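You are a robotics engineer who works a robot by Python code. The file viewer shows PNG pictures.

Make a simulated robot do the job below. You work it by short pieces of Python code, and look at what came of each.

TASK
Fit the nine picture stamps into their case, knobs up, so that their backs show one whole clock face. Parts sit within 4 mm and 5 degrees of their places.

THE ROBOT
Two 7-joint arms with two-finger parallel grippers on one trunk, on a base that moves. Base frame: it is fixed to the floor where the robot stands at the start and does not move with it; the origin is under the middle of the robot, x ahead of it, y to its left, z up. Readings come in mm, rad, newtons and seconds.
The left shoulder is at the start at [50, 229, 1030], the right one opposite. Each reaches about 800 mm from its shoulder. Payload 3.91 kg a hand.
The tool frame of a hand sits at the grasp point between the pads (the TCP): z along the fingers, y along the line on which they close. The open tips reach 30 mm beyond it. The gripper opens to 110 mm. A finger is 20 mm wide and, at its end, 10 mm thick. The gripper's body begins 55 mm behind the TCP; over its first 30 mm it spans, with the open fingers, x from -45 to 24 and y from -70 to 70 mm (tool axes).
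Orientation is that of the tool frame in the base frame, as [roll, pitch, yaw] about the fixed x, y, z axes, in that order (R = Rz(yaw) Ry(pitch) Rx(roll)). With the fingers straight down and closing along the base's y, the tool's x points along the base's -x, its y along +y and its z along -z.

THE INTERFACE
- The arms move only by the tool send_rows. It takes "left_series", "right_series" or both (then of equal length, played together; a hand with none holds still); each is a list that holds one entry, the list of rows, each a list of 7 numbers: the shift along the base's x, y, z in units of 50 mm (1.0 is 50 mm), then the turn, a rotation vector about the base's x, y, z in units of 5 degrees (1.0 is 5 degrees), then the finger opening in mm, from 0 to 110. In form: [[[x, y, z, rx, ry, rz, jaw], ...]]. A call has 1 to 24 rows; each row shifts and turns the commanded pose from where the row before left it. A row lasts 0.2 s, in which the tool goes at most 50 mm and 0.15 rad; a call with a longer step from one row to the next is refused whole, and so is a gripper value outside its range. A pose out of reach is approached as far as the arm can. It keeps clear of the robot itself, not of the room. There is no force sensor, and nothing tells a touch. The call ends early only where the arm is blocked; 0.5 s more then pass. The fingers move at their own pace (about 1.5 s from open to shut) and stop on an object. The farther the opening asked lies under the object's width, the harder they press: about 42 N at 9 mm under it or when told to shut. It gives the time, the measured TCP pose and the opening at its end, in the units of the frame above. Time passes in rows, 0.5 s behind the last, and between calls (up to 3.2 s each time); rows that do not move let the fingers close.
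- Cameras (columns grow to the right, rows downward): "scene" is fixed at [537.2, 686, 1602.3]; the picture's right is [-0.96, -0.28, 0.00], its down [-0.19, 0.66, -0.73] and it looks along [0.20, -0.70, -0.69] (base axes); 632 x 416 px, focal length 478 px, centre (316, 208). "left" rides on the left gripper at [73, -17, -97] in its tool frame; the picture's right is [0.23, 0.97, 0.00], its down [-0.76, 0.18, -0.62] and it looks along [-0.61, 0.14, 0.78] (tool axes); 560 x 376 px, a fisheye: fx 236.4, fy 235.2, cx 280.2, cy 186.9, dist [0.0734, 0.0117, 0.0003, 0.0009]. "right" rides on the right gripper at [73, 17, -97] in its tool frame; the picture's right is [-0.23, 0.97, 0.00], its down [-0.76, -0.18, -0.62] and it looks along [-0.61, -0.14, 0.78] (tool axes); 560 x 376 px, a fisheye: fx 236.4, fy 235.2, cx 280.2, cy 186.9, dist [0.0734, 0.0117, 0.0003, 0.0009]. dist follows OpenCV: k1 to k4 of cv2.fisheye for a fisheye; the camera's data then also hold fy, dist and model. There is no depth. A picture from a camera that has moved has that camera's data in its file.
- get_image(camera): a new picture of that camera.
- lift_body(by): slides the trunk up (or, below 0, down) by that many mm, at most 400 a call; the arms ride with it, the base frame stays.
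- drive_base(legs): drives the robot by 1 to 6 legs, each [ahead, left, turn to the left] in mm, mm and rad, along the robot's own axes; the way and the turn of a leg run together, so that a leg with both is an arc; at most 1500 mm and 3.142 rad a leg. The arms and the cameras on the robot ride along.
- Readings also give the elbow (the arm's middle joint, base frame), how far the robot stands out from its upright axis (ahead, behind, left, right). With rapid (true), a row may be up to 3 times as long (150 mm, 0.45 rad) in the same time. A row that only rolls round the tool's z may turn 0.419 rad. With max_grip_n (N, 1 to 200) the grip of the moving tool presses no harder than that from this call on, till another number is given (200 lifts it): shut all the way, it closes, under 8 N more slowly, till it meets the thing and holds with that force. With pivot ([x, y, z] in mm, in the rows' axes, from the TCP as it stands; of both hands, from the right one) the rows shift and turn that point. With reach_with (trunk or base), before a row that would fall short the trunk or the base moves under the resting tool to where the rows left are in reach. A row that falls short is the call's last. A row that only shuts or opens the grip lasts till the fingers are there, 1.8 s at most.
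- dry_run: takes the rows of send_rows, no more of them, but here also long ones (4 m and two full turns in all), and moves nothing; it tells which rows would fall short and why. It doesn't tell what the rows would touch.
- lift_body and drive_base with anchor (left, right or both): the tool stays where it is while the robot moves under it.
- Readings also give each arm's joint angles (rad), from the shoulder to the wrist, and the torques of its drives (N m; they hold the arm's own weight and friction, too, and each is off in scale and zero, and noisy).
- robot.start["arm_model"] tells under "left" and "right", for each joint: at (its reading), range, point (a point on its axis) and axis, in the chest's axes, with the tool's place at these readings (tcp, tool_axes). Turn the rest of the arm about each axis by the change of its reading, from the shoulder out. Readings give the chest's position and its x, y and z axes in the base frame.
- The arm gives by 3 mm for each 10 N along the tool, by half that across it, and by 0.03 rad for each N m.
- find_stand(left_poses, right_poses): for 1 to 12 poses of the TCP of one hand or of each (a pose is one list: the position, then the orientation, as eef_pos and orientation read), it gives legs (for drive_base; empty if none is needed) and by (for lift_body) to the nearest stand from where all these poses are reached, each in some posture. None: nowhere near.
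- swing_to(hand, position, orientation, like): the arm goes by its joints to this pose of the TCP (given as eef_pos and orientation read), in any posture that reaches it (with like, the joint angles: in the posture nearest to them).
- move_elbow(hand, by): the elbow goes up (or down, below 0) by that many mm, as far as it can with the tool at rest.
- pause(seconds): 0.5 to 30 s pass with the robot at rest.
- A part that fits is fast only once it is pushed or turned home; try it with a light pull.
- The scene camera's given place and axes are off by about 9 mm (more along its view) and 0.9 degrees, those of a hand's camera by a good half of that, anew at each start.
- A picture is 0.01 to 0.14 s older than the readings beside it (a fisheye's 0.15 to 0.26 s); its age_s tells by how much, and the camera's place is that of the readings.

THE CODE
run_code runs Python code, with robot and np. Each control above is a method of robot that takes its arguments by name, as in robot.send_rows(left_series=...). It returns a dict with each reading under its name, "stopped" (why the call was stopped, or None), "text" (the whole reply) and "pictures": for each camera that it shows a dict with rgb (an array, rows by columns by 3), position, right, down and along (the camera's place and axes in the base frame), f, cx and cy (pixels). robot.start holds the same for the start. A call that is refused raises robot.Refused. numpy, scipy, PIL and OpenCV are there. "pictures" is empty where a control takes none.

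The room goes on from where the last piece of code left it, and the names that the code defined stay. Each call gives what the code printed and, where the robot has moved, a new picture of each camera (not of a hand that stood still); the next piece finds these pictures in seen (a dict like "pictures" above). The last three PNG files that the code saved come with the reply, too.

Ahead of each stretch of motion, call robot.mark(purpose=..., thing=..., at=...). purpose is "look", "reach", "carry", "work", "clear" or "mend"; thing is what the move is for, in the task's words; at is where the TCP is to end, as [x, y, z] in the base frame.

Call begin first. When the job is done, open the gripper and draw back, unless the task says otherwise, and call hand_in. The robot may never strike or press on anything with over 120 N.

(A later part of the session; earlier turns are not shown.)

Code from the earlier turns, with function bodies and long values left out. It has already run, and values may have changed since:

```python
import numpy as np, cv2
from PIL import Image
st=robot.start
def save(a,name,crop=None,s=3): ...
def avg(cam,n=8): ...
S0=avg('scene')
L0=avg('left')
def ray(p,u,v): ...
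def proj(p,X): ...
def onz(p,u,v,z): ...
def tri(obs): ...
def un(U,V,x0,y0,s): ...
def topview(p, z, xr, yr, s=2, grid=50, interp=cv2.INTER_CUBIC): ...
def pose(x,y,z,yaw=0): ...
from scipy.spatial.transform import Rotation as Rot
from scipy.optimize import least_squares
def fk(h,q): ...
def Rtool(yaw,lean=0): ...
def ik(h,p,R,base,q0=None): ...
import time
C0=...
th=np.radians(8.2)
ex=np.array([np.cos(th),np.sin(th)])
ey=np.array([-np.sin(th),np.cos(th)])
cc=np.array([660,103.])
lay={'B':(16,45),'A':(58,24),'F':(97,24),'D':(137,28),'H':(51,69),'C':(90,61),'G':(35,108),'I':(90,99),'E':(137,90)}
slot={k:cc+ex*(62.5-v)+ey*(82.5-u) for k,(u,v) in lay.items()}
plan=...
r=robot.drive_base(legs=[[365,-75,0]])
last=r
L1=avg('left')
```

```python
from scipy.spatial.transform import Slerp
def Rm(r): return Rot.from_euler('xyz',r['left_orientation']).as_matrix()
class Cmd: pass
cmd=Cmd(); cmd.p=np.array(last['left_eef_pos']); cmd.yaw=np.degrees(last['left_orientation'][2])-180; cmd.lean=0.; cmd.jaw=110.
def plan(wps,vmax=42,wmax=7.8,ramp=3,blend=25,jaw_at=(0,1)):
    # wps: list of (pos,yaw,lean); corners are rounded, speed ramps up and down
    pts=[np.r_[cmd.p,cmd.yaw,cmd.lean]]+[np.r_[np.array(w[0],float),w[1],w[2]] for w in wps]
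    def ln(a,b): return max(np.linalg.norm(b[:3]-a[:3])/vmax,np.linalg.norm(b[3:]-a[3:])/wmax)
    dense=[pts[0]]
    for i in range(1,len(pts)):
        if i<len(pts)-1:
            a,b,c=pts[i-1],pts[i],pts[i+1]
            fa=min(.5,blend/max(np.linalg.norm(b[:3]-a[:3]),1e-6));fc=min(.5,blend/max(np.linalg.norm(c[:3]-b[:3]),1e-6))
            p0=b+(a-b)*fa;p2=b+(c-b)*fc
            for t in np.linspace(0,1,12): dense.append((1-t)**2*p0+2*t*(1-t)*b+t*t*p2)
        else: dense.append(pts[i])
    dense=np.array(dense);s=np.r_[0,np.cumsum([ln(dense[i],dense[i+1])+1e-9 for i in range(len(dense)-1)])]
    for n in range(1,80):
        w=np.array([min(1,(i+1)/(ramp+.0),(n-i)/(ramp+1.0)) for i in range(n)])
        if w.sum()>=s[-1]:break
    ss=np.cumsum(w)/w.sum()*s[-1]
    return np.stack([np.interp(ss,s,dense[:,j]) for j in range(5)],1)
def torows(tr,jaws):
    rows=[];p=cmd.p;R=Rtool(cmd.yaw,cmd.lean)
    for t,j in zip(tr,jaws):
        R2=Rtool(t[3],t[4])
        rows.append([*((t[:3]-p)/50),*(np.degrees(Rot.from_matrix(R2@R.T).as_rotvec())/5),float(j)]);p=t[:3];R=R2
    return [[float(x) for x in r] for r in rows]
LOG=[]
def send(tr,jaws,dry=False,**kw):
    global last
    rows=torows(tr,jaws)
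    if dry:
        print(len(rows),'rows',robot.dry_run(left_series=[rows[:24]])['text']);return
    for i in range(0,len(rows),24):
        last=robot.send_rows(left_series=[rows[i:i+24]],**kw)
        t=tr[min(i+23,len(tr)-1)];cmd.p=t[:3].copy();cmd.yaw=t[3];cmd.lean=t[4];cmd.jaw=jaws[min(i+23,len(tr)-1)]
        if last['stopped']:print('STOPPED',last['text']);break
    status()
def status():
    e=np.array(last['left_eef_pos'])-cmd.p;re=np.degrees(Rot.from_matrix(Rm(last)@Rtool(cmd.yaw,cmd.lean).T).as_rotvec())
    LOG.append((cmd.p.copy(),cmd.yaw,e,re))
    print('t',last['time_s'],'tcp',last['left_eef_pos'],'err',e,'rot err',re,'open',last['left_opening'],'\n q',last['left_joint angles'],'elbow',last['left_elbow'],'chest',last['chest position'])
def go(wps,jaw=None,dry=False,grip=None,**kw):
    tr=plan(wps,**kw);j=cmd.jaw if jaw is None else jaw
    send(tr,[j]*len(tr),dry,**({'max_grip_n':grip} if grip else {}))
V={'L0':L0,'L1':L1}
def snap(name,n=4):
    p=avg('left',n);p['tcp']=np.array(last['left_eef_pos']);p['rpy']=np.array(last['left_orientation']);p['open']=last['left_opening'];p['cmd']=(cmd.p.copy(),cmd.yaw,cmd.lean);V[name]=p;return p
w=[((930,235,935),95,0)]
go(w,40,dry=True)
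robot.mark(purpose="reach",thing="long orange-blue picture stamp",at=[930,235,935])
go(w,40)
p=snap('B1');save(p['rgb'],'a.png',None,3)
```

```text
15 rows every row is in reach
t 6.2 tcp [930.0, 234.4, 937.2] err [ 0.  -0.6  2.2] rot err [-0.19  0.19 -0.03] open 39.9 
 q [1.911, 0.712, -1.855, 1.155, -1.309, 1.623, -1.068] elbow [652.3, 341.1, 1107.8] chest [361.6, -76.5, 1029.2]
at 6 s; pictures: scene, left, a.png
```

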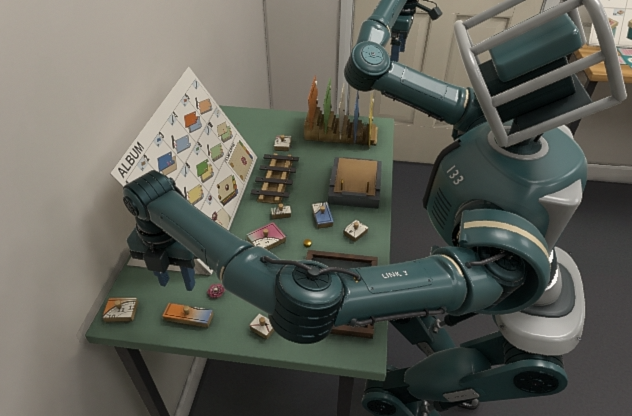

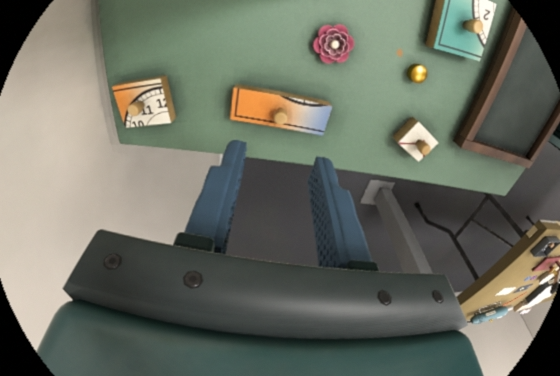

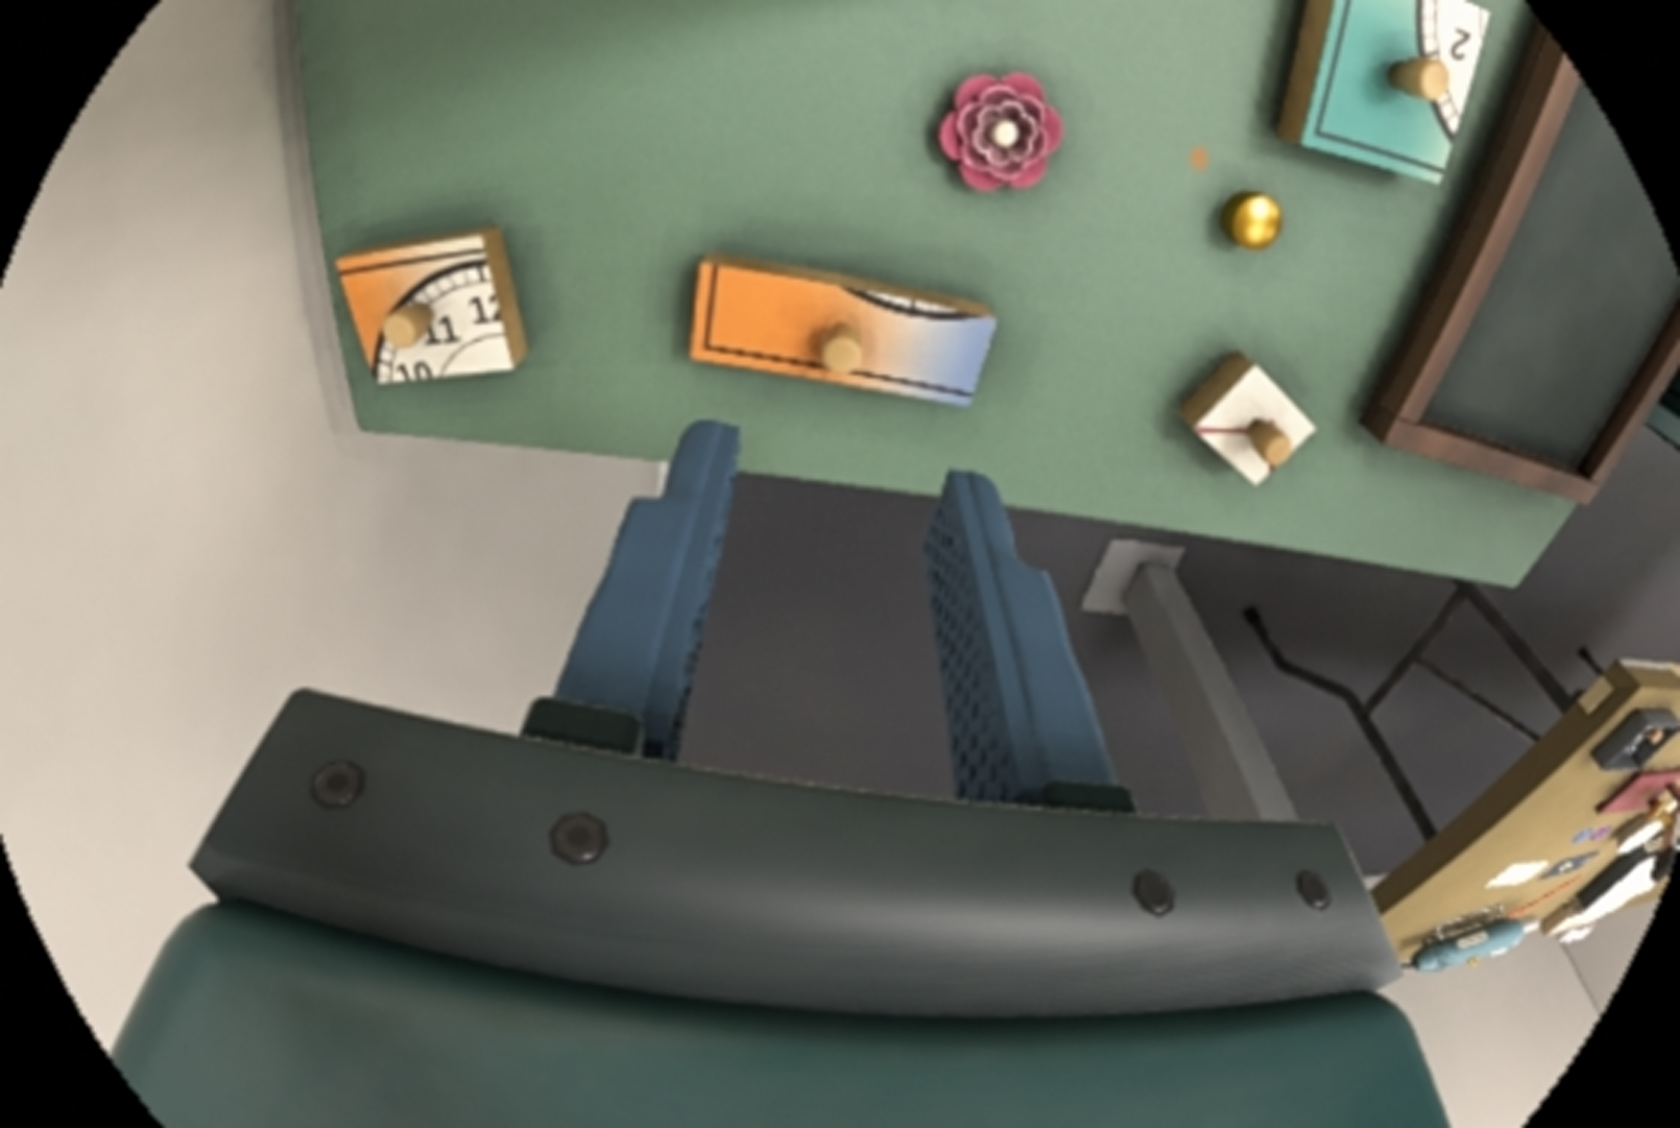

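```python
np.set_printoptions(precision=3,suppress=True,linewidth=170)
def toolR(p): return Rot.from_euler('xyz',p['rpy']).as_matrix()
for n,p in V.items():
    R=toolR(p);print(n,R.T@(p['position']-p['tcp']),R.T@p['right'],R.T@p['down'],R.T@p['along'])
p=V['B1'];R=toolR(p)
CT0=np.mean([toolR(p).T@(p['position']-p['tcp']) for p in V.values()],0)
CR0=Rot.from_matrix([toolR(p).T@np.stack([p['right'],p['down'],p['along']],1) for p in V.values()]).mean().as_matrix()
def mkcam(p,pos,M):
    q=dict(p);q['position']=pos;q['right'],q['down'],q['along']=M[:,0],M[:,1],M[:,2];return q
def toolcam(e):  # camera in the tool frame
    return mkcam(L0,CT0+e[:3],Rot.from_rotvec(e[3:6]).as_matrix()@CR0)
def handcam(p,e,d=np.zeros(6)):
    R=Rot.from_rotvec(d[3:]).as_matrix()@toolR(p);t=p['tcp']+d[:3]
    return mkcam(p,t+R@(CT0+e[:3]),R@Rot.from_rotvec(e[3:6]).as_matrix()@CR0)
def scenecam(e):
    return mkcam(S0,S0['position']+e[:3],Rot.from_rotvec(e[3:]).as_matrix()@np.stack([S0['right'],S0['down'],S0['along']],1))
FING=[((10,-20,30),un(740,427,0,0,3)),((10,20,30),un(947,472,0,0,3)),((-10,20,30),un(924,547,0,0,3)),((10,-55,30),un(288,660,130,0,5)),((-10,-55,30),un(288,797,130,0,5)),((10,55,30),un(1191,841,130,0,5)),((-10,55,30),un(1133,952,130,0,5))]
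for X,uv in FING: print(X,proj(toolcam(np.zeros(6)),X),np.array(uv))
OB={}
def add(view,off,s,d):
    for k,uv in d.items(): OB.setdefault(k,{})[view]=np.array(un(*uv,*off,s))
add('B1',(0,0),3,dict(sB_tr=(702,262),sB_br=(997,318),sB_bl=(969,405),sB_tl=(692,358),sA_tl=(337,259),sA_tr=(484,234),sA_br=(514,369),sA_bl=(378,384),
 sC_bl=(1256,364),sC_tl=(1316,428),sC_tr=(1257,484),sC_br=(1197,430)))
```

```text
L0 [ 72.503 -17.42  -96.383] [ 0.227  0.974 -0.   ] [-0.761  0.177 -0.624] [-0.607  0.142  0.782]
L1 [ 71.941 -16.615 -98.174] [0.227 0.974 0.001] [-0.762  0.178 -0.622] [-0.606  0.14   0.783]
B1 [ 71.493 -17.346 -96.849] [0.226 0.974 0.002] [-0.763  0.178 -0.622] [-0.606  0.139  0.783]
(10, -20, 30) [251.798 132.128] [246.333 142.   ]
(10, 20, 30) [316.624 145.688] [315.333 157.   ]
(-10, 20, 30) [307.186 171.665] [307.667 182.   ]
(10, -55, 30) [194.008 121.691] [187.2 131.6]
(-10, -55, 30) [193.064 150.254] [187.2 159. ]
(10, 55, 30) [367.121 157.632] [367.8 167.8]
(-10, 55, 30) [355.038 181.408] [356.2 190. ]
at 6 s; pictures: none, as the robot has not moved
```

```python
OB={}
add('B1',(0,0),3,dict(sB1=(702,262),sB2=(997,318),sB3=(969,405),sB4=(692,358),sA1=(337,259),sA2=(484,234),sA3=(514,369),sA4=(378,384),
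 sC1=(1197,430),sC2=(1256,364),sC3=(1316,428),sC4=(1257,484),sD1=(1301,145),sD2=(1441,183),sD3=(1490,11),tdot=(1199,158),xfl=(1005,133),tFL=(1518,587),tBL=(360,430),
 cTL=(1385,442),cBL=(1588,504),ciTL=(1421,423),ciBL=(1578,473),kB=(843,353),kA=(402,329),kC=(1277,450),kD=(1432,79)))
add('L1',(130,0),5,dict(sB1=(916,1095),sB2=(949,943),sB3=(1028,948),sB4=(979,1102),sA2=(885,1180),sA3=(973,1177),
 sC1=(1049,786),sC2=(986,746),sC3=(1058,662),sC4=(1118,705),sD1=(795,775),sD2=(789,632),sD3=(624,636),sD4=(636,779),tdot=(820,800),xfl=(824,940),tFL=(1349,66),tBL=(1018,1245),
 cTL=(1066,577),cBL=(1153,112),cBR=(488,59),cTR=(497,543),ciTL=(1035,540),ciBL=(1107,143),ciBR=(527,98),ciTR=(531,510),kB=(975,1045),kC=(1060,745),kD=(708,727),kE=(421,810),kG=(131,511),kH=(216,252),
 sE1=(449,886),sE2=(318,771),sE3=(421,688),sE4=(551,812),sH1=(207,157),sH2=(323,240),sG1=(214,412),sG2=(254,514),sG3=(100,576),sG4=(47,487)))
add('S0',(80,180),5,dict(sB1=(444,617),sB2=(665,651),sB3=(634,720),sB4=(413,681),sA1=(147,590),sA2=(284,591),sA3=(256,688),sA4=(114,692),
 sC1=(850,724),sC2=(897,670),sC3=(982,716),sC4=(933,768),sD1=(898,521),sD2=(1036,524),sD3=(1047,415),sD4=(912,415),tdot=(842,567),xfl=(678,549),tFL=(1530,965),tBL=(30,778),
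 cTL=(1068,718),cBL=(1468,745),cBR=(1490,388),cTR=(1141,352),ciTL=(1105,699),ciBL=(1436,734),ciBR=(1459,403),ciTR=(1166,374),kB=(533,643),kA=(190,615),kC=(912,699),kD=(972,443),kE=(929,254),kG=(1213,139),kH=(1381,219),
 sE1=(834,274),sE2=(964,212),sE3=(1029,286),sE4=(893,351),sH1=(1442,240),sH2=(1373,288),sG1=(1266,208),sG2=(1191,220),sG3=(1161,119),sG4=(1236,112)))
add('L0',(0,140),5,dict(tFL=(1470,208),cBL=(1315,280),cBR=(880,255),cTL=(1305,503),ciBL=(1283,304),ciTL=(1282,482),ciBR=(911,281),ciTR=(960,466)))
def BA(usef=False,verbose=True):
    names=[k for k in OB if len(OB[k])>1];views=sorted({v for k in names for v in OB[k] if v!='S0'})
    Z0={'s':822,'t':803,'c':822,'k':840}
    X0=[]
    for k in names:
        X,_=tri([(S0 if v=='S0' else V[v],*uv) for v,uv in OB[k].items()]);X0.append(X)
    x0=np.r_[np.zeros(12),list(Z0.values()),np.zeros(6*len(views)),np.ravel(X0)]
    def un_(x):
        e=x[:6];es=x[6:12];Z=dict(zip(Z0,x[12:16]));d=x[16:16+6*len(views)].reshape(-1,6);X=x[16+6*len(views):].reshape(-1,3)
        return e,es,Z,d,X
    def res(x):
        e,es,Z,d,X=un_(x)
        cams={v:handcam(V[v],e,d[i]) for i,v in enumerate(views)};cams['S0']=scenecam(es)
        r=[e[:3]/4,e[3:]/.007,es[:3]/8,es[3:]/.012,(d[:,:3]/.7).ravel(),(d[:,3:]/.002).ravel()]
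        for k,P3 in zip(names,X):
            for v,uv in OB[k].items(): r.append((proj(cams[v],P3)-uv)/.5)
            if k[0] in Z: r.append([(P3[2]-Z[k[0]])/.1])
        if usef:
            for P3,uv in FING:r.append((proj(toolcam(e),P3)-uv)/1.)
        return np.concatenate(r)
    s=least_squares(res,x0,loss='soft_l1',x_scale='jac')
    e,es,Z,d,X=un_(s.x)
    cov=np.linalg.inv(s.jac.T@s.jac);sd=np.sqrt(np.diag(cov))
    print('cost',s.cost,'n',len(s.fun),'\ne',e[:3],np.degrees(e[3:]),'sd',sd[:3],np.degrees(sd[3:6]),'\nes',es[:3],np.degrees(es[3:]),'\nZ',Z,sd[12:16],'\nd',d)
    return e,es,Z,dict(zip(names,X)),dict(zip(views,d))
E,ES,Z,PT,DV=BA()
for X,uv in FING: print(X,proj(toolcam(E),X)-np.array(uv))
print({k:v.round(1) for k,v in PT.items() if k[0] in'kc'})
E2,_,Z2,PT2,_=BA(True);print(PT2['kB'])
for X,uv in FING: print(X,proj(toolcam(E2),X)-np.array(uv))
```

```text
cost 59.98444564669967 n 318 
e [2.904 0.864 1.378] [-0.032 -0.391  0.087] sd [1.702 1.62  4.125] [0.145 0.157 0.203] 
es [-10.138  -3.797   6.882] [-0.389 -0.229  1.023] 
Z {'s': np.float64(823.8902257533965), 't': np.float64(806.3693746433361), 'c': np.float64(825.583106263009), 'k': np.float64(838.831227014989)} [4.501 4.556 4.489 4.478] 
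d [[ 0.06  -0.057 -0.509 -0.001 -0.    -0.001]
 [ 0.269  0.019  0.288  0.    -0.001  0.   ]
 [-0.284  0.064  0.107 -0.    -0.     0.001]]
(10, -20, 30) [ 3.342 -6.409]
(10, 20, 30) [-0.807 -8.127]
(-10, 20, 30) [-2.422 -7.49 ]
(10, -55, 30) [ 4.837 -6.294]
(-10, -55, 30) [ 4.222 -5.529]
(10, 55, 30) [-2.615 -7.272]
(-10, 55, 30) [-3.04  -5.992]
{'cTL': array([721.5, 199.1, 825.6]), 'cBL': array([571.2, 175.2, 825.6]), 'ciTL': array([711.1, 185.5, 825.6]), 'ciBL': array([585.9, 165.1, 825.6]), 'kB': array([928. , 235.4, 838.8]), 'kA': array([1062. ,  262.8,  838.8]), 'kC': array([778. , 216.3, 838.8]), 'kD': array([800.7,  92.4, 838.8]), 'cBR': array([602.1, -13.8, 825.6]), 'cTR': array([753. ,  10.2, 825.6]), 'ciBR': array([612.3,  -0.6, 825.6]), 'ciTR': array([739.1,  19.7, 825.6]), 'kE': array([857.8,  -5.5, 838.8]), 'kG': array([ 756.9, -115. ,  838.8]), 'kH': array([668.2, -86.2, 838.8])}
cost 65.36338772338298 n 332 
e [3.123 1.21  9.225] [-0.02  -0.4    0.127] sd [0.605 0.458 0.747] [0.135 0.145 0.143] 
es [-9.605 -4.216 -0.238] [-0.346 -0.199  0.983] 
Z {'s': np.float64(816.1338545880184), 't': np.float64(798.6171018090122), 'c': np.float64(817.8449774348259), 'k': np.float64(831.08361811468)} [1.215 1.36  1.268 1.213] 
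d [[ 0.116  0.012 -0.42  -0.001 -0.    -0.001]
 [ 0.271  0.046  0.276  0.001 -0.001  0.   ]
 [-0.36  -0.03   0.106 -0.    -0.     0.001]]
[927.85  235.204 831.078]
(10, -20, 30) [1.28  0.002]
(10, 20, 30) [ 0.223 -1.348]
(-10, 20, 30) [-1.886 -0.107]
(10, -55, 30) [ 0.12  -0.291]
(-10, -55, 30) [0.014 1.277]
(10, 55, 30) [ 0.423 -0.384]
(-10, 55, 30) [-0.75   1.341]
at 6 s; pictures: none, as the robot has not moved
```

```python
robot.mark(purpose="reach",thing="long orange-blue picture stamp",at=[928,235,868])
go([((927.9,235.5,867),95,0)],30,vmax=25)
p=snap('B2');save(p['rgb'],'a.png',(140,30,440,230),5)
save(V['B1']['rgb'],'b.png',(380,0,520,180),8)
```

```text
t 7.8 tcp [929.8, 234.2, 866.6] err [ 1.9 -1.3 -0.4] rot err [-0.189  0.19  -0.199] open 30.1 
 q [1.796, 0.742, -1.873, 1.216, -1.36, 1.491, -1.042] elbow [651.3, 345.0, 1075.3] chest [361.7, -76.5, 1029.2]
at 8 s; pictures: scene, left, a.png, b.png
```

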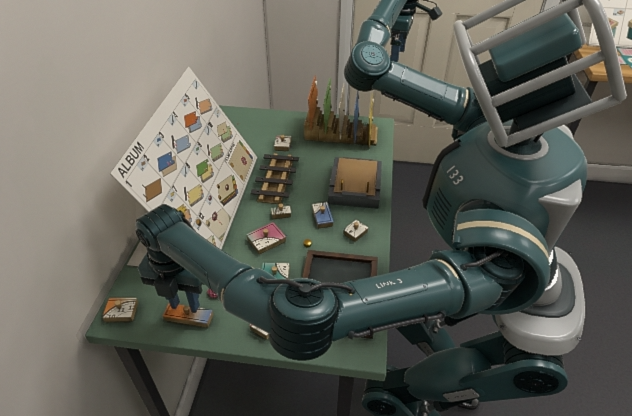

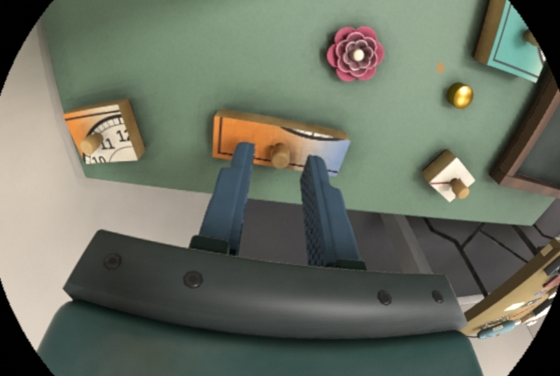

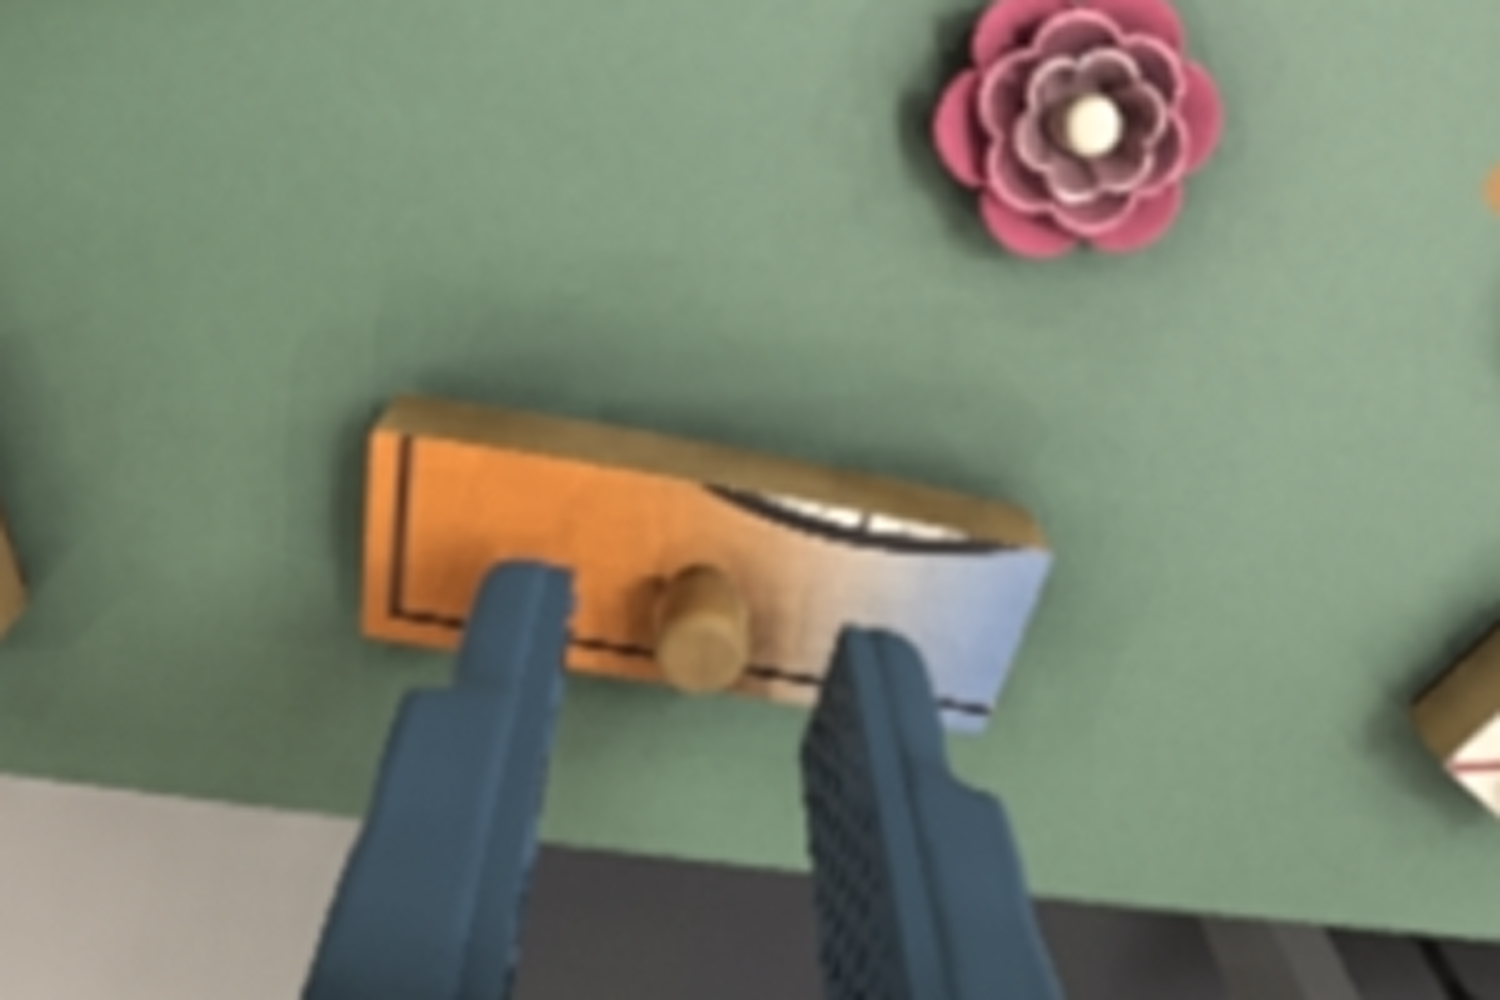

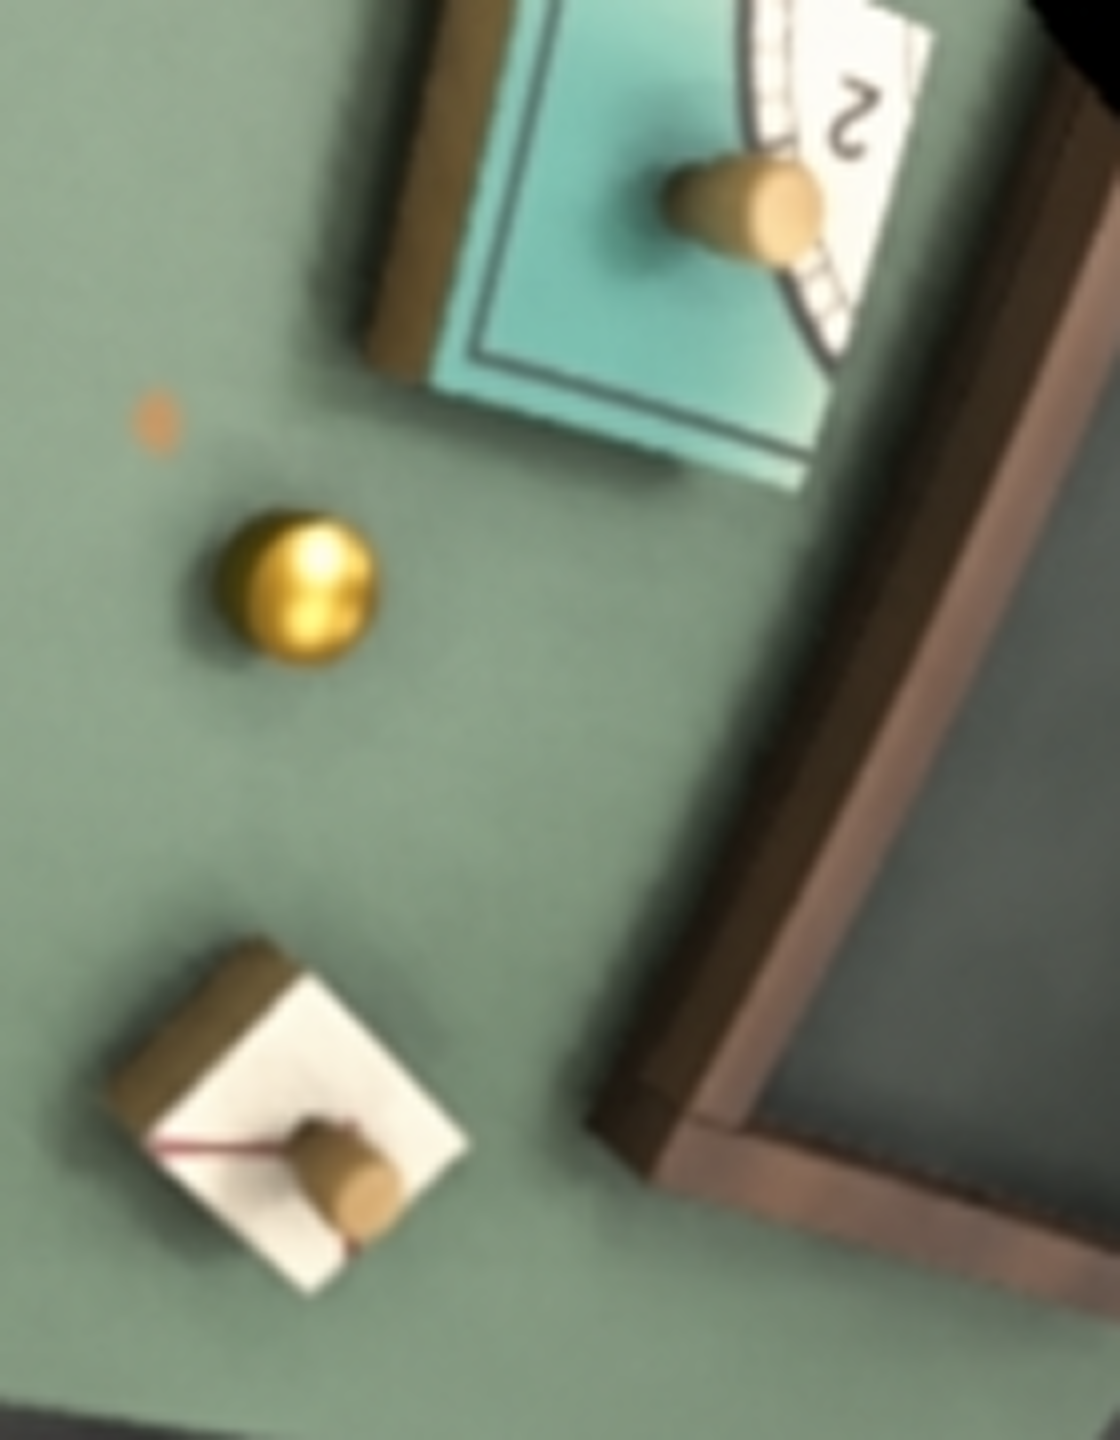

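```python
add('B2',(140,30),5,dict(sB1=(372,430),sB2=(1051,551),sB3=(981,735),sB4=(362,636),kB=(701,652),xfl=(1094,125)))
FING+= [((10,-15,30),un(573,569,140,30,5)),((10,15,30),un(842,626,140,30,5)),((-10,15,30),un(801,750,140,30,5))]
E,ES,Z,PT,DV=BA(True)
tc=toolcam(E)
c=handcam(V['B2'],E,DV['B2'])
Rt=Rot.from_rotvec(DV['B2'][3:]).as_matrix()@toolR(V['B2']);tt=V['B2']['tcp']+DV['B2'][:3]
print('knob',PT['kB'],'in tool',Rt.T@(PT['kB']-tt))
cen=np.mean([PT['sB%d'%i] for i in(1,2,3,4)],0);print('centre',cen,Rt.T@(cen-tt))
for k in 'ABCDEG':
    Q=[PT['s%s%d'%(k,i)] for i in(1,2,3,4)];print(k,[round(np.linalg.norm(Q[i]-Q[i-1]),1) for i in range(4)],np.mean(Q,0))
Q=[PT['ci'+k] for k in('TL','TR','BR','BL')];print([round(np.linalg.norm(Q[i]-Q[i-1]),1) for i in range(4)],np.mean(Q,0))
for n in('B1','B2'):
    p=V[n];print(n,p['position']-toolR(p)@CT0,p['tcp'],p['cmd'][0])
print(fk('left',last['left_joint angles'])[0]+last['chest position'],last['chest axes'])
save(V['B2']['rgb'],'a.png',None,3)
```

```text
cost 70.2568305152937 n 356 
e [3.006 1.188 9.347] [-0.012 -0.394  0.116] sd [0.575 0.424 0.723] [0.132 0.14  0.136] 
es [-9.545 -3.861 -0.449] [-0.355 -0.205  0.976] 
Z {'s': np.float64(815.6996206411491), 't': np.float64(798.2206707976719), 'c': np.float64(817.4502916694863), 'k': np.float64(830.7630516825463)} [1.046 1.208 1.118 1.06 ] 
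d [[ 0.321 -0.066 -0.601 -0.001 -0.    -0.002]
 [-0.155  0.044  0.149  0.    -0.     0.001]
 [ 0.233  0.058  0.253  0.001 -0.001  0.   ]
 [-0.352 -0.009  0.076 -0.    -0.     0.   ]]
knob [928.2   235.398 830.759] in tool [-1.373  1.218 35.991]
centre [928.448 235.293 815.696] [-1.289  0.928 51.053]
A [np.float64(46.0), np.float64(55.3), np.float64(45.4), np.float64(54.6)] [1061.934  263.038  815.698]
B [np.float64(31.2), np.float64(90.2), np.float64(31.3), np.float64(90.5)] [928.448 235.293 815.696]
C [np.float64(39.8), np.float64(30.3), np.float64(41.3), np.float64(30.4)] [778.052 215.93  815.705]
D [np.float64(58.0), np.float64(57.3), np.float64(56.7), np.float64(57.8)] [800.661  92.427 815.698]
E [np.float64(57.3), np.float64(70.1), np.float64(58.3), np.float64(69.6)] [858.064  -3.872 815.701]
G [np.float64(71.8), np.float64(36.8), np.float64(68.9), np.float64(37.3)] [ 756.852 -114.626  815.701]
[np.float64(126.9), np.float64(168.2), np.float64(128.5), np.float64(167.8)] [661.967  92.499 817.448]
B1 [930.175 234.903 936.912] [930.  234.4 937.2] [930. 235. 935.]
B2 [929.585 232.373 866.212] [929.8 234.2 866.6] [927.9 235.5 867. ]
[927.095 237.374 867.509] [[1.0, -0.0047, 0.0], [0.0047, 1.0, 0.0], [0.0, 0.0, 1.0]]
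at 8 s; pictures: a.png
```

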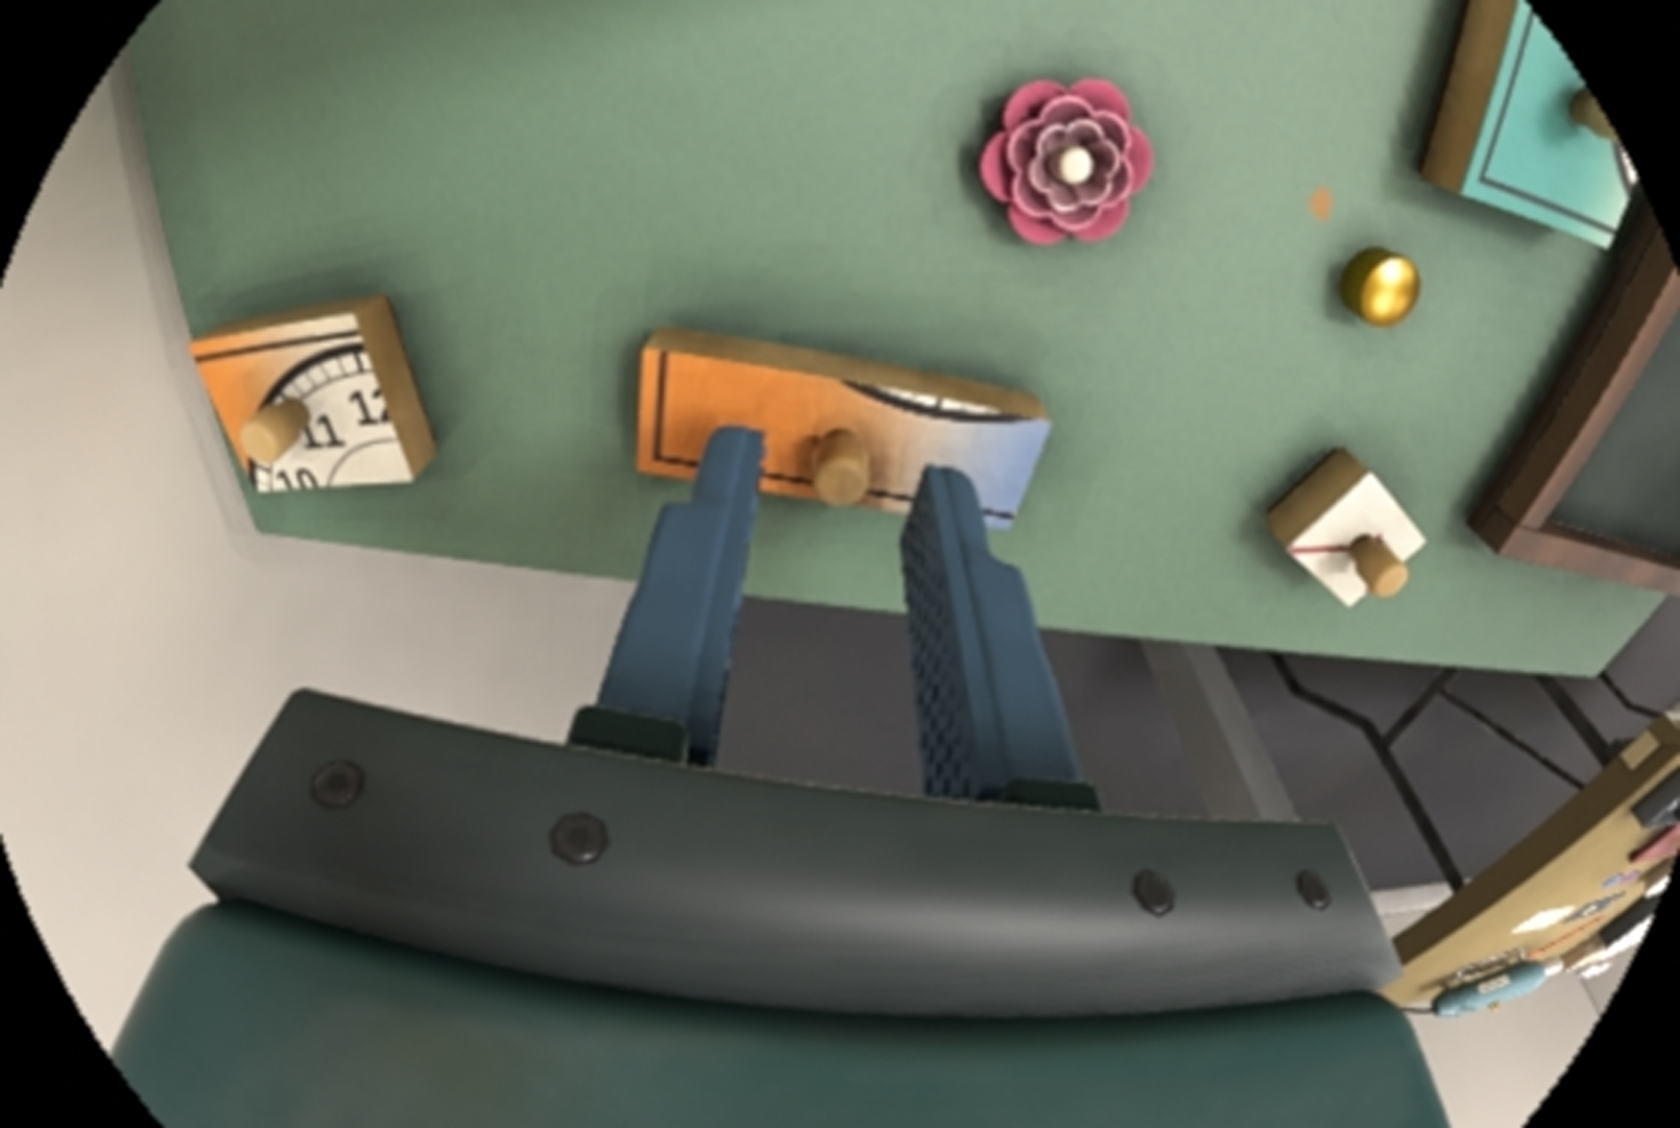

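```python
def grip(jaw=0,n=20):
    send(np.array([np.r_[cmd.p,cmd.yaw,cmd.lean]]),[jaw],max_grip_n=n)
t=cmd.p+[-1.2,1.1,-17]
robot.mark(purpose="reach",thing="long orange-blue picture stamp",at=list(t))
tr=plan([(t,95,0)],vmax=15);tr=np.vstack([tr,tr[-1]])
send(tr,[24]*(len(tr)-1)+[0],max_grip_n=20)
p=snap('B3');save(p['rgb'],'a.png',(140,30,440,230),5)
```

```text
t 10.0 tcp [926.0, 236.9, 849.9] err [-0.7  0.3 -0.1] rot err [-0.158 -0.163 -0.084] open 10.4 
 q [1.77, 0.756, -1.88, 1.241, -1.377, 1.456, -1.03] elbow [648.7, 351.0, 1067.1] chest [361.7, -76.5, 1029.2]
at 10 s; pictures: scene, left, a.png
```

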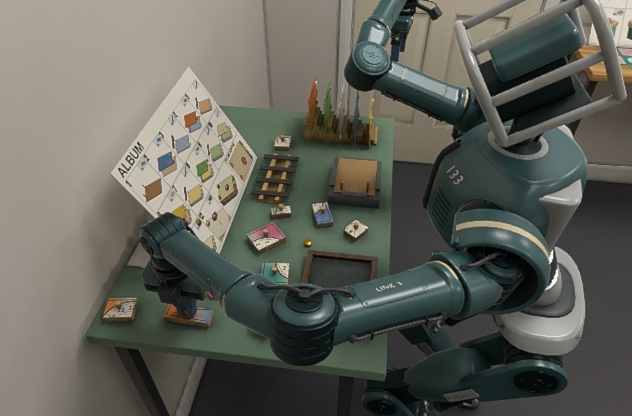

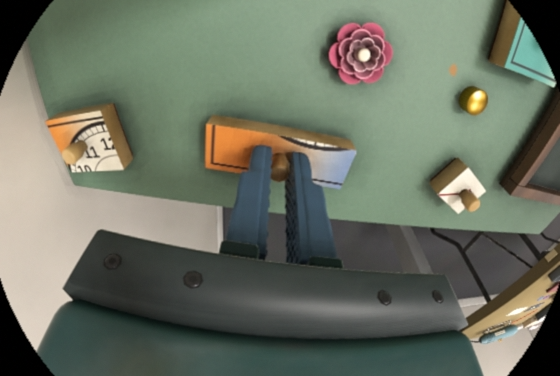

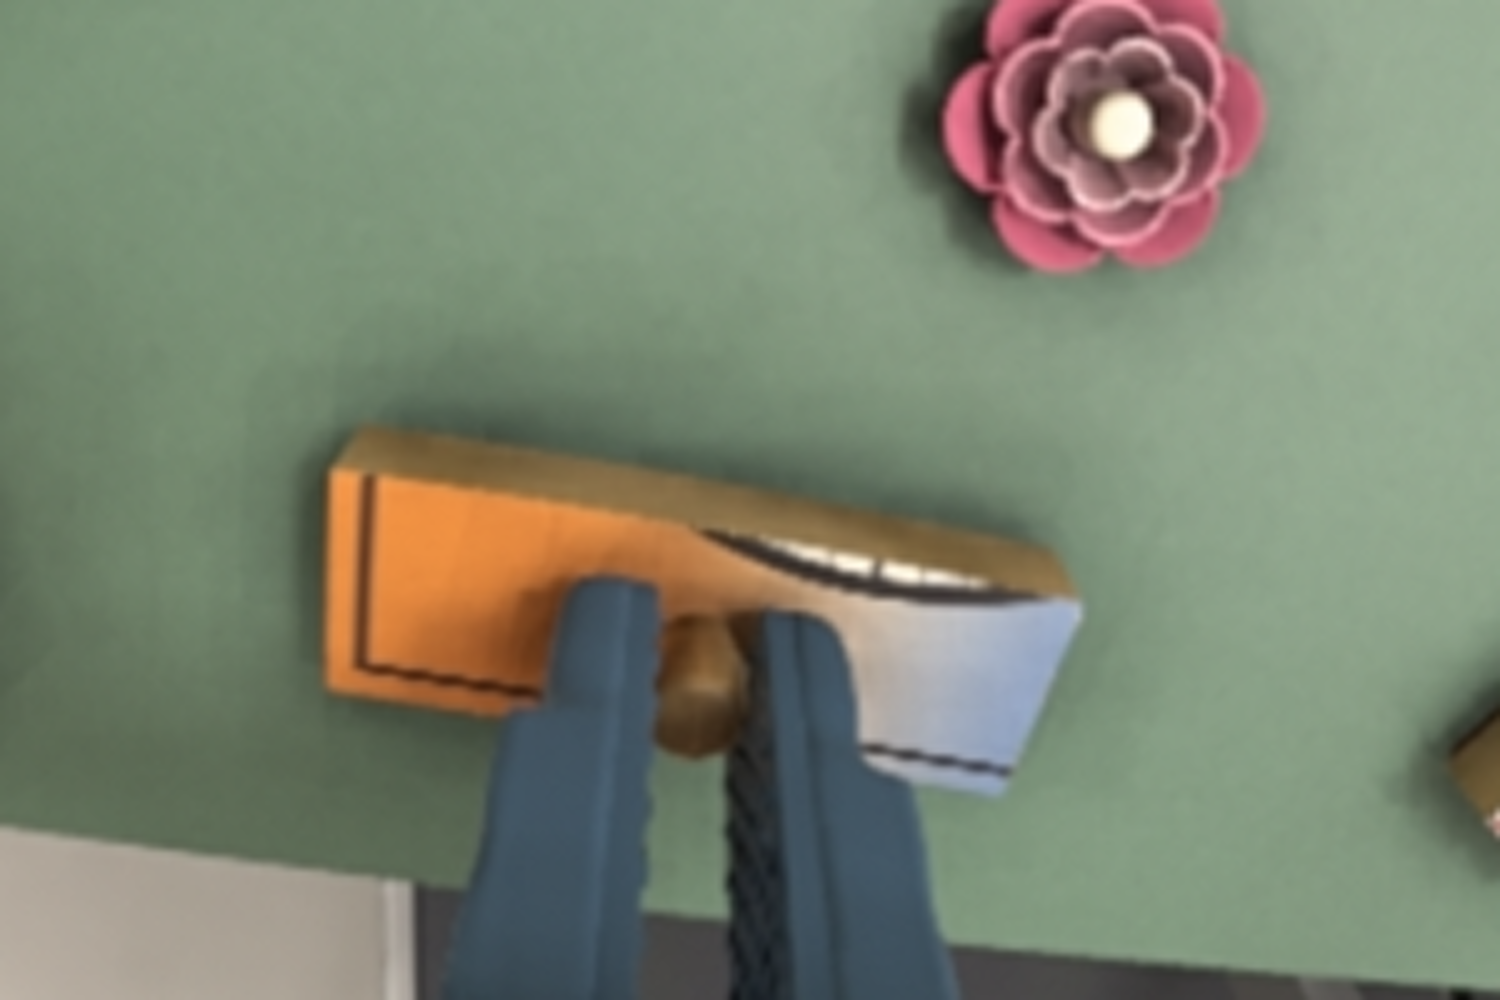

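```python
from scipy.ndimage import map_coordinates, gaussian_filter1d
PR={};PRI={}
def par(n,v,sd,mean=None):
    PR[n]=np.array(v,float);PRI[n]=(np.array(v if mean is None else mean,float),np.broadcast_to(np.array(sd,float),PR[n].shape).copy())
par('E',E,[4,4,4,.007,.007,.007],np.zeros(6))
par('Z',[815.7,14,817.5,802,12.5],[5,5,5,5,3])   # stamp top on table, wood side height, rim, case floor, wall
par('zin',[819.5],[4])                            # stamp top in the case
par('case',[662,92.5,9.3],[20,20,5]);par('scase',[168,127.7],[5,5])
INIT={'A':(1061.9,263,-74,55,46),'B':(928.4,235.3,4.5,31.2,90.3),'C':(778,216,73,40.5,30.3),'D':(800.7,92.4,104,57.5,57.5),'E':(858,-4,51,57.8,70),'G':(756.9,-114.6,26,70.5,37),'H':(668,-86,-114,38,43),'F':(853,-97,26,24,46),'I':(945,-368,101,40,53)}
for k,v in INIT.items(): par(k+'0',v[:3],[20,20,10]);par('s'+k,v[3:],[3,3])
STATE={};CASEOF={}
def meantcp(p): return .5*(p['tcp']+p['position']-toolR(p)@CT0)
def toolpose(v,P=PR):
    d=P['d'+v];p=V[v];return p['t0']+d[:3],Rot.from_rotvec(d[3:]).as_matrix()@p['R0']
def cam(v,P=PR):
    t,R=toolpose(v,P);e=P['E'];return mkcam(V[v],t+R@(CT0+e[:3]),R@Rot.from_rotvec(e[3:]).as_matrix()@CR0)
def Rz(a): a=np.radians(a);return np.array([[np.cos(a),-np.sin(a),0],[np.sin(a),np.cos(a),0],[0,0,1]])
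FLIP=np.diag([-1.,1,-1])
def objpose(v,s,P=PR):
    # local axes: x = picture up, y = picture left, z up, origin in the middle of the top face
    x=P[s]
    if s.startswith('case'): return np.array([x[0],x[1],P['Z'][2]]),Rz(x[2])
    if s[1]=='h':
        t,R=toolpose(v,P);F=R@Rtool(0,V[v]['cmd'][2]).T  # level frame riding on the tool
        return t+F@x[:3],F@Rot.from_rotvec(np.radians([x[4],x[5],0])).as_matrix()@Rz(x[3])
    return np.array([x[0],x[1],P['Z'][0] if s[1]=='0' else P['zin'][0]]),Rz(x[2])
def local(s,L,P=PR):
    # L columns: a,b in [-1,1], wall flag, depth flag
    if s.startswith('case'):
        w,h=P['scase'];t=P['Z'][4]*L[:,2]
        return np.stack([L[:,0]*(h/2+t),L[:,1]*(w/2+t),L[:,3]*(P['Z'][3]-P['Z'][2])],1)
    w,h=P['s'+s[0]];return np.stack([L[:,0]*h/2,L[:,1]*w/2,-L[:,3]*P['Z'][1]],1)
def world(v,s,L,P=PR):
    t,R=objpose(v,s,P);return local(s,L,P)@R.T+t
def boxes(v):
    B=[]
    for s in STATE[v]:
        t,R=objpose(v,s)
        if s.startswith('case'):
            w,h=PR['scase'];k=PR['Z'][4]
            for lo,hi in(((h/2,-w/2-k),(h/2+k,w/2+k)),((-h/2-k,-w/2-k),(-h/2,w/2+k)),((-h/2,w/2),(h/2,w/2+k)),((-h/2,-w/2-k),(h/2,-w/2))):B.append((s,t,R,np.r_[lo,-19],np.r_[hi,0],0))
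        else:
            w,h=PR['s'+s[0]];B.append((s,t,R,np.array([-h/2,-w/2,-17]),np.array([h/2,w/2,0]),0));B.append((s+'k',t,R,np.array([-7,-7,2]),np.array([7,7,17]),1))
    t,R=toolpose(v);o=V[v]['open']/2
    for sg in(1,-1):
        for th,z0,z1 in((11,0,32),(18,-60,12),(24,-60,-20)):
            y=sorted([sg*(o-1.5),sg*(o+th)]);B.append(('f',t,R,np.array([-12,y[0],z0]),np.array([12,y[1],z1]),1))
    B.append(('body',t,R,np.array([-45,-75,-85]),np.array([27,75,-52]),1))
    return B
def hidden(v,X,own,grow=0):
    o=cam(v)['position'];H=np.zeros(len(X),bool)
    for s,t,R,lo,hi,soft in boxes(v):
        if s==own: lo=lo+.05;hi=hi-.05
        elif not soft: lo=lo-[grow,grow,0];hi=hi+[grow,grow,0]
        ol=(o-t)@R;D=(X-t)@R-ol
        with np.errstate(divide='ignore',invalid='ignore'):
            a=(lo-ol)/D;b=(hi-ol)/D
        t0=np.minimum(a,b).max(1);t1=np.maximum(a,b).min(1)
        H|=(t0<t1)&(t0<.999)&(t1>0)
    return H
def edges(v,s):
    out=[];c=cam(v)
    lv=[(0,0),(1,0),(0,1)] if s.startswith('case') else [(0,0),(0,1)]
    for wf,df in lv:
        for ax in(0,1):
            for sg in(1,-1):
                def mk(t):
                    L=np.zeros((len(t),4));L[:,ax]=sg;L[:,1-ax]=t;L[:,2]=wf;L[:,3]=df;return L
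                uv=proj(c,world(v,s,mk(np.array([-1,1.]))));n=int(np.linalg.norm(uv[1]-uv[0])/2.5)
                if n<4:continue
                t=np.linspace(-1,1,n+1)[1:-1];L=mk(t);X=world(v,s,L);uv=proj(c,X)
                T=proj(c,world(v,s,mk(t+.01)))-uv;T/=np.linalg.norm(T,axis=1)[:,None];N=T[:,::-1]*[1,-1]
                Lo=L.copy();Lo[:,ax]*=1.01;N*=np.sign(((proj(c,world(v,s,Lo))-uv)*N).sum(1))[:,None]
                ok=(uv[:,0]>5)&(uv[:,0]<554)&(uv[:,1]>4)&(uv[:,1]<280)&(np.hypot(uv[:,0]-280,uv[:,1]-187)<288)&~hidden(v,X,s,.3)
                L2=L.copy();L2[:,3]=1-df;sep=np.abs(((proj(c,world(v,s,L2))-uv)*N).sum(1))
                tt,R=objpose(v,s);face=((c['position']-X)@R)[:,ax]*sg*(-1 if s.startswith('case') and not wf else 1)>0
                if df: ok&=face&(sep>4)
                else: ok&=~face|(sep>3)
                if ok.any():out.append((L[ok],uv[ok],N[ok],T[ok]))
    return [np.concatenate(a) for a in zip(*out)] if out else None
GAM=1.0
def measure(v,s,rng=2.5):
    e=edges(v,s)
    if e is None:return None
    L,uv,N,T=e;im=(V[v]['rgb']/255.)**GAM*255;ds=np.arange(-7,7.01,.25)
    Q=uv[:,None,None,:]+ds[None,:,None,None]*N[:,None,None,:]+np.array([-1,0,1.])[None,None,:,None]*T[:,None,None,:]
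    if 'spl' not in V[v] or V[v]['spl'][0]!=GAM:
        from scipy.ndimage import spline_filter
        V[v]['spl']=(GAM,[spline_filter(im[...,i]) for i in range(3)])
    pr=np.stack([map_coordinates(V[v]['spl'][1][i],[Q[...,1],Q[...,0]],order=3,prefilter=False).mean(2) for i in range(3)],-1)
    g=np.linalg.norm(gaussian_filter1d(pr,1.5,axis=1,order=1),axis=2)*4
    pk=np.zeros_like(g,bool);pk[:,1:-1]=(g[:,1:-1]>g[:,:-2])&(g[:,1:-1]>=g[:,2:])
    sc=np.where(pk&(abs(ds)<=rng*1.3),np.sqrt(g)*np.exp(-.5*(ds/rng)**2*2),0);i=sc.argmax(1);j=np.arange(len(i));i=np.clip(i,1,len(ds)-2)
    a,b,c=g[j,i-1],g[j,i],g[j,i+1];off=ds[i]+.25*.5*(a-c)/(a-2*b+c-1e-9);ok=(sc[j,i]>0)&(b>7)
    return L[ok],(uv+off[:,None]*N)[ok],N[ok],b[ok]
def addview(v,state):
    p=V[v];p['t0']=meantcp(p);p['R0']=toolR(p);STATE[v]=list(state);par('d'+v,np.zeros(6),[.6,.6,.6,.002,.002,.002])
MEAS={}
def fit(views,free=None,rngs=(4,2.5,1.5),fixed=(),remeasure=None,fing=False,verbose=True,only=None):
    if free is None:
        free=['E','Z','zin','scase']+['d'+v for v in views]+sorted({s for v in views for s in STATE[v]})+sorted({'s'+s[0] for v in views for s in STATE[v] if not s.startswith('case')})
    free=[f for f in free if f not in fixed];idx={};n=0
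    for f in free: idx[f]=slice(n,n+len(PR[f]));n+=len(PR[f])
    for rng in rngs:
        for v in views:
            if remeasure is None or v in remeasure:
                for s in STATE[v]: MEAS[v,s]=measure(v,s,rng)
        items=[(v,s) for v in views for s in STATE[v] if MEAS.get((v,s)) is not None and len(MEAS[v,s][0]) and (only is None or s in only)]
        for it in range(4):
            H=np.zeros((n,n));G=np.zeros(n);allr=[]
            def acc(fn,deps,wfn):
                r=fn(PR);cols=[];J=[]
                for f in deps:
                    if f not in idx:continue
                    for j in range(len(PR[f])):
                        P=dict(PR);P[f]=PR[f].copy();P[f][j]+=1e-5;J.append((fn(P)-r)/1e-5);cols.append(idx[f].start+j)
                if cols:
                    J=np.array(J);w=wfn(r);H[np.ix_(cols,cols)]+=(J*w)@J.T;G[cols]+=(J*w)@r
                return r
            for v,s in items:
                L,uv,N,gm=MEAS[v,s];sg=np.where(L[:,3]>0,1.0,.6)
                r=acc(lambda P:((proj(cam(v,P),world(v,s,L,P))-uv)*N).sum(1),['E','Z','zin','d'+v,s,'scase' if s.startswith('case') else 's'+s[0]],lambda r:np.minimum(gm/20,1)/sg**2/(1+(r/(.22*rng))**2))
                allr.append(r)
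            if fing and 'E' in idx: acc(lambda P:np.ravel([proj(toolcam(P['E']),X)-uv for X,uv in FING]),['E'],lambda r:np.ones(len(r)))
            for f in free:
                m,sd=PRI[f];H[idx[f],idx[f]]+=np.diag(1/sd**2);G[idx[f]]+=(PR[f]-m)/sd**2
            dx=-np.linalg.solve(H,G)
            for f in free:PR[f]=PR[f]+dx[idx[f]]
    sd=np.sqrt(np.diag(np.linalg.inv(H)));r=np.concatenate(allr)
    if verbose:
        print('edges',len(r),'median |r|',np.median(abs(r)).round(3))
        for f in free:
            if verbose is True or f in verbose: print(' ',f,PR[f] if f[0] not in'd' and f!='E' else np.r_[PR[f][:3],np.degrees(PR[f][3:])],'sd',sd[idx[f]].round(2))
def overlay(v,name,crop=(100,10,480,250),s=4,extra=()):
    a=V[v]['rgb'][crop[1]:crop[3],crop[0]:crop[2]];a=cv2.resize(a,None,fx=s,fy=s,interpolation=cv2.INTER_CUBIC)
    def tp(uv):return tuple(int(x) for x in np.round(((uv-crop[:2]+.5)*s-.5)*16))
    for o in STATE[v]:
        e=edges(v,o)
        if e is not None:
            for uv in e[1]:cv2.circle(a,tp(uv),20,(255,0,0),-1,cv2.LINE_AA,4)
        m=MEAS.get((v,o))
        if m is not None:
            for uv in m[1]:cv2.circle(a,tp(uv),12,(0,255,255),-1,cv2.LINE_AA,4)
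    for X in extra:cv2.circle(a,tp(proj(cam(v),X)),20,(255,255,0),-1,cv2.LINE_AA,4)
    Image.fromarray(a).save(name)
V['L1']['open']=110
addview('L1',['case','A0','B0','C0','D0','E0','G0','H0'])
for v in('B1','B2'):addview(v,['case','A0','B0','C0','D0'])
par('Bh',[1.,0,-34.3,4.5-95,0,0],[3,3,3,5,1,1]);addview('B3',['case','A0','Bh','C0','D0'])
t0=time.time();fit(['L1','B1','B2','B3'],fing=True,rngs=(3,2,1.5));print(time.time()-t0)
overlay('B3','a.png',(30,0,560,240),3);overlay('L1','b.png',(130,0,410,260),5)
```

```text
edges 1819 median |r| 0.115
  E [ 2.503  1.352  8.991  0.033 -0.148  0.159] sd [0.47 0.33 0.6  0.   0.   0.  ]
  Z [815.25   14.24  817.54  803.205  11.615] sd [0.73 0.13 0.73 0.93 0.11]
  zin [819.5] sd [4.]
  scase [170.668 130.455] sd [0.46 0.37]
  dL1 [-0.153 -0.041 -0.098 -0.018 -0.003 -0.021] sd [0.57 0.55 0.54 0.   0.   0.  ]
  dB1 [-0.089 -0.158 -0.625 -0.027  0.018 -0.063] sd [0.36 0.37 0.38 0.   0.   0.  ]
  dB2 [-0.083  0.923  0.671  0.011 -0.02   0.091] sd [0.36 0.35 0.34 0.   0.   0.  ]
  dB3 [ 0.33  -0.721  0.04   0.023  0.019  0.   ] sd [0.36 0.35 0.36 0.   0.   0.  ]
  A0 [1062.499  263.21   -71.195] sd [0.71 0.86 0.24]
  B0 [928.292 235.547   6.719] sd [0.4  0.53 0.21]
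  Bh [  0.731  -0.01  -35.166 -89.594   0.213  -0.05 ] sd [0.44 0.28 0.68 0.41 0.68 0.53]
  C0 [777.974 216.341  74.278] sd [0.51 0.52 0.37]
  D0 [799.813  91.962 105.291] sd [0.59 0.55 0.27]
  E0 [856.859  -3.971  51.034] sd [1.4  1.37 0.9 ]
  G0 [ 755.962 -115.789   28.452] sd [1.81 1.21 0.91]
  H0 [ 666.332  -88.859 -117.31 ] sd [1.87 1.87 1.58]
  case [661.725  92.475   9.173] sd [0.65 0.77 0.21]
  sA [55.104 45.189] sd [0.3  0.22]
  sB [31.276 91.011] sd [0.15 0.32]
  sC [41.416 31.375] sd [0.31 0.17]
  sD [57.047 57.594] sd [0.22 0.44]
  sE [55.48  70.006] sd [0.62 2.99]
  sG [70.118 36.985] sd [0.71 2.99]
  sH [38.062 42.994] sd [2.99 2.99]
2.5696754455566406
at 10 s; pictures: a.png, b.png
```

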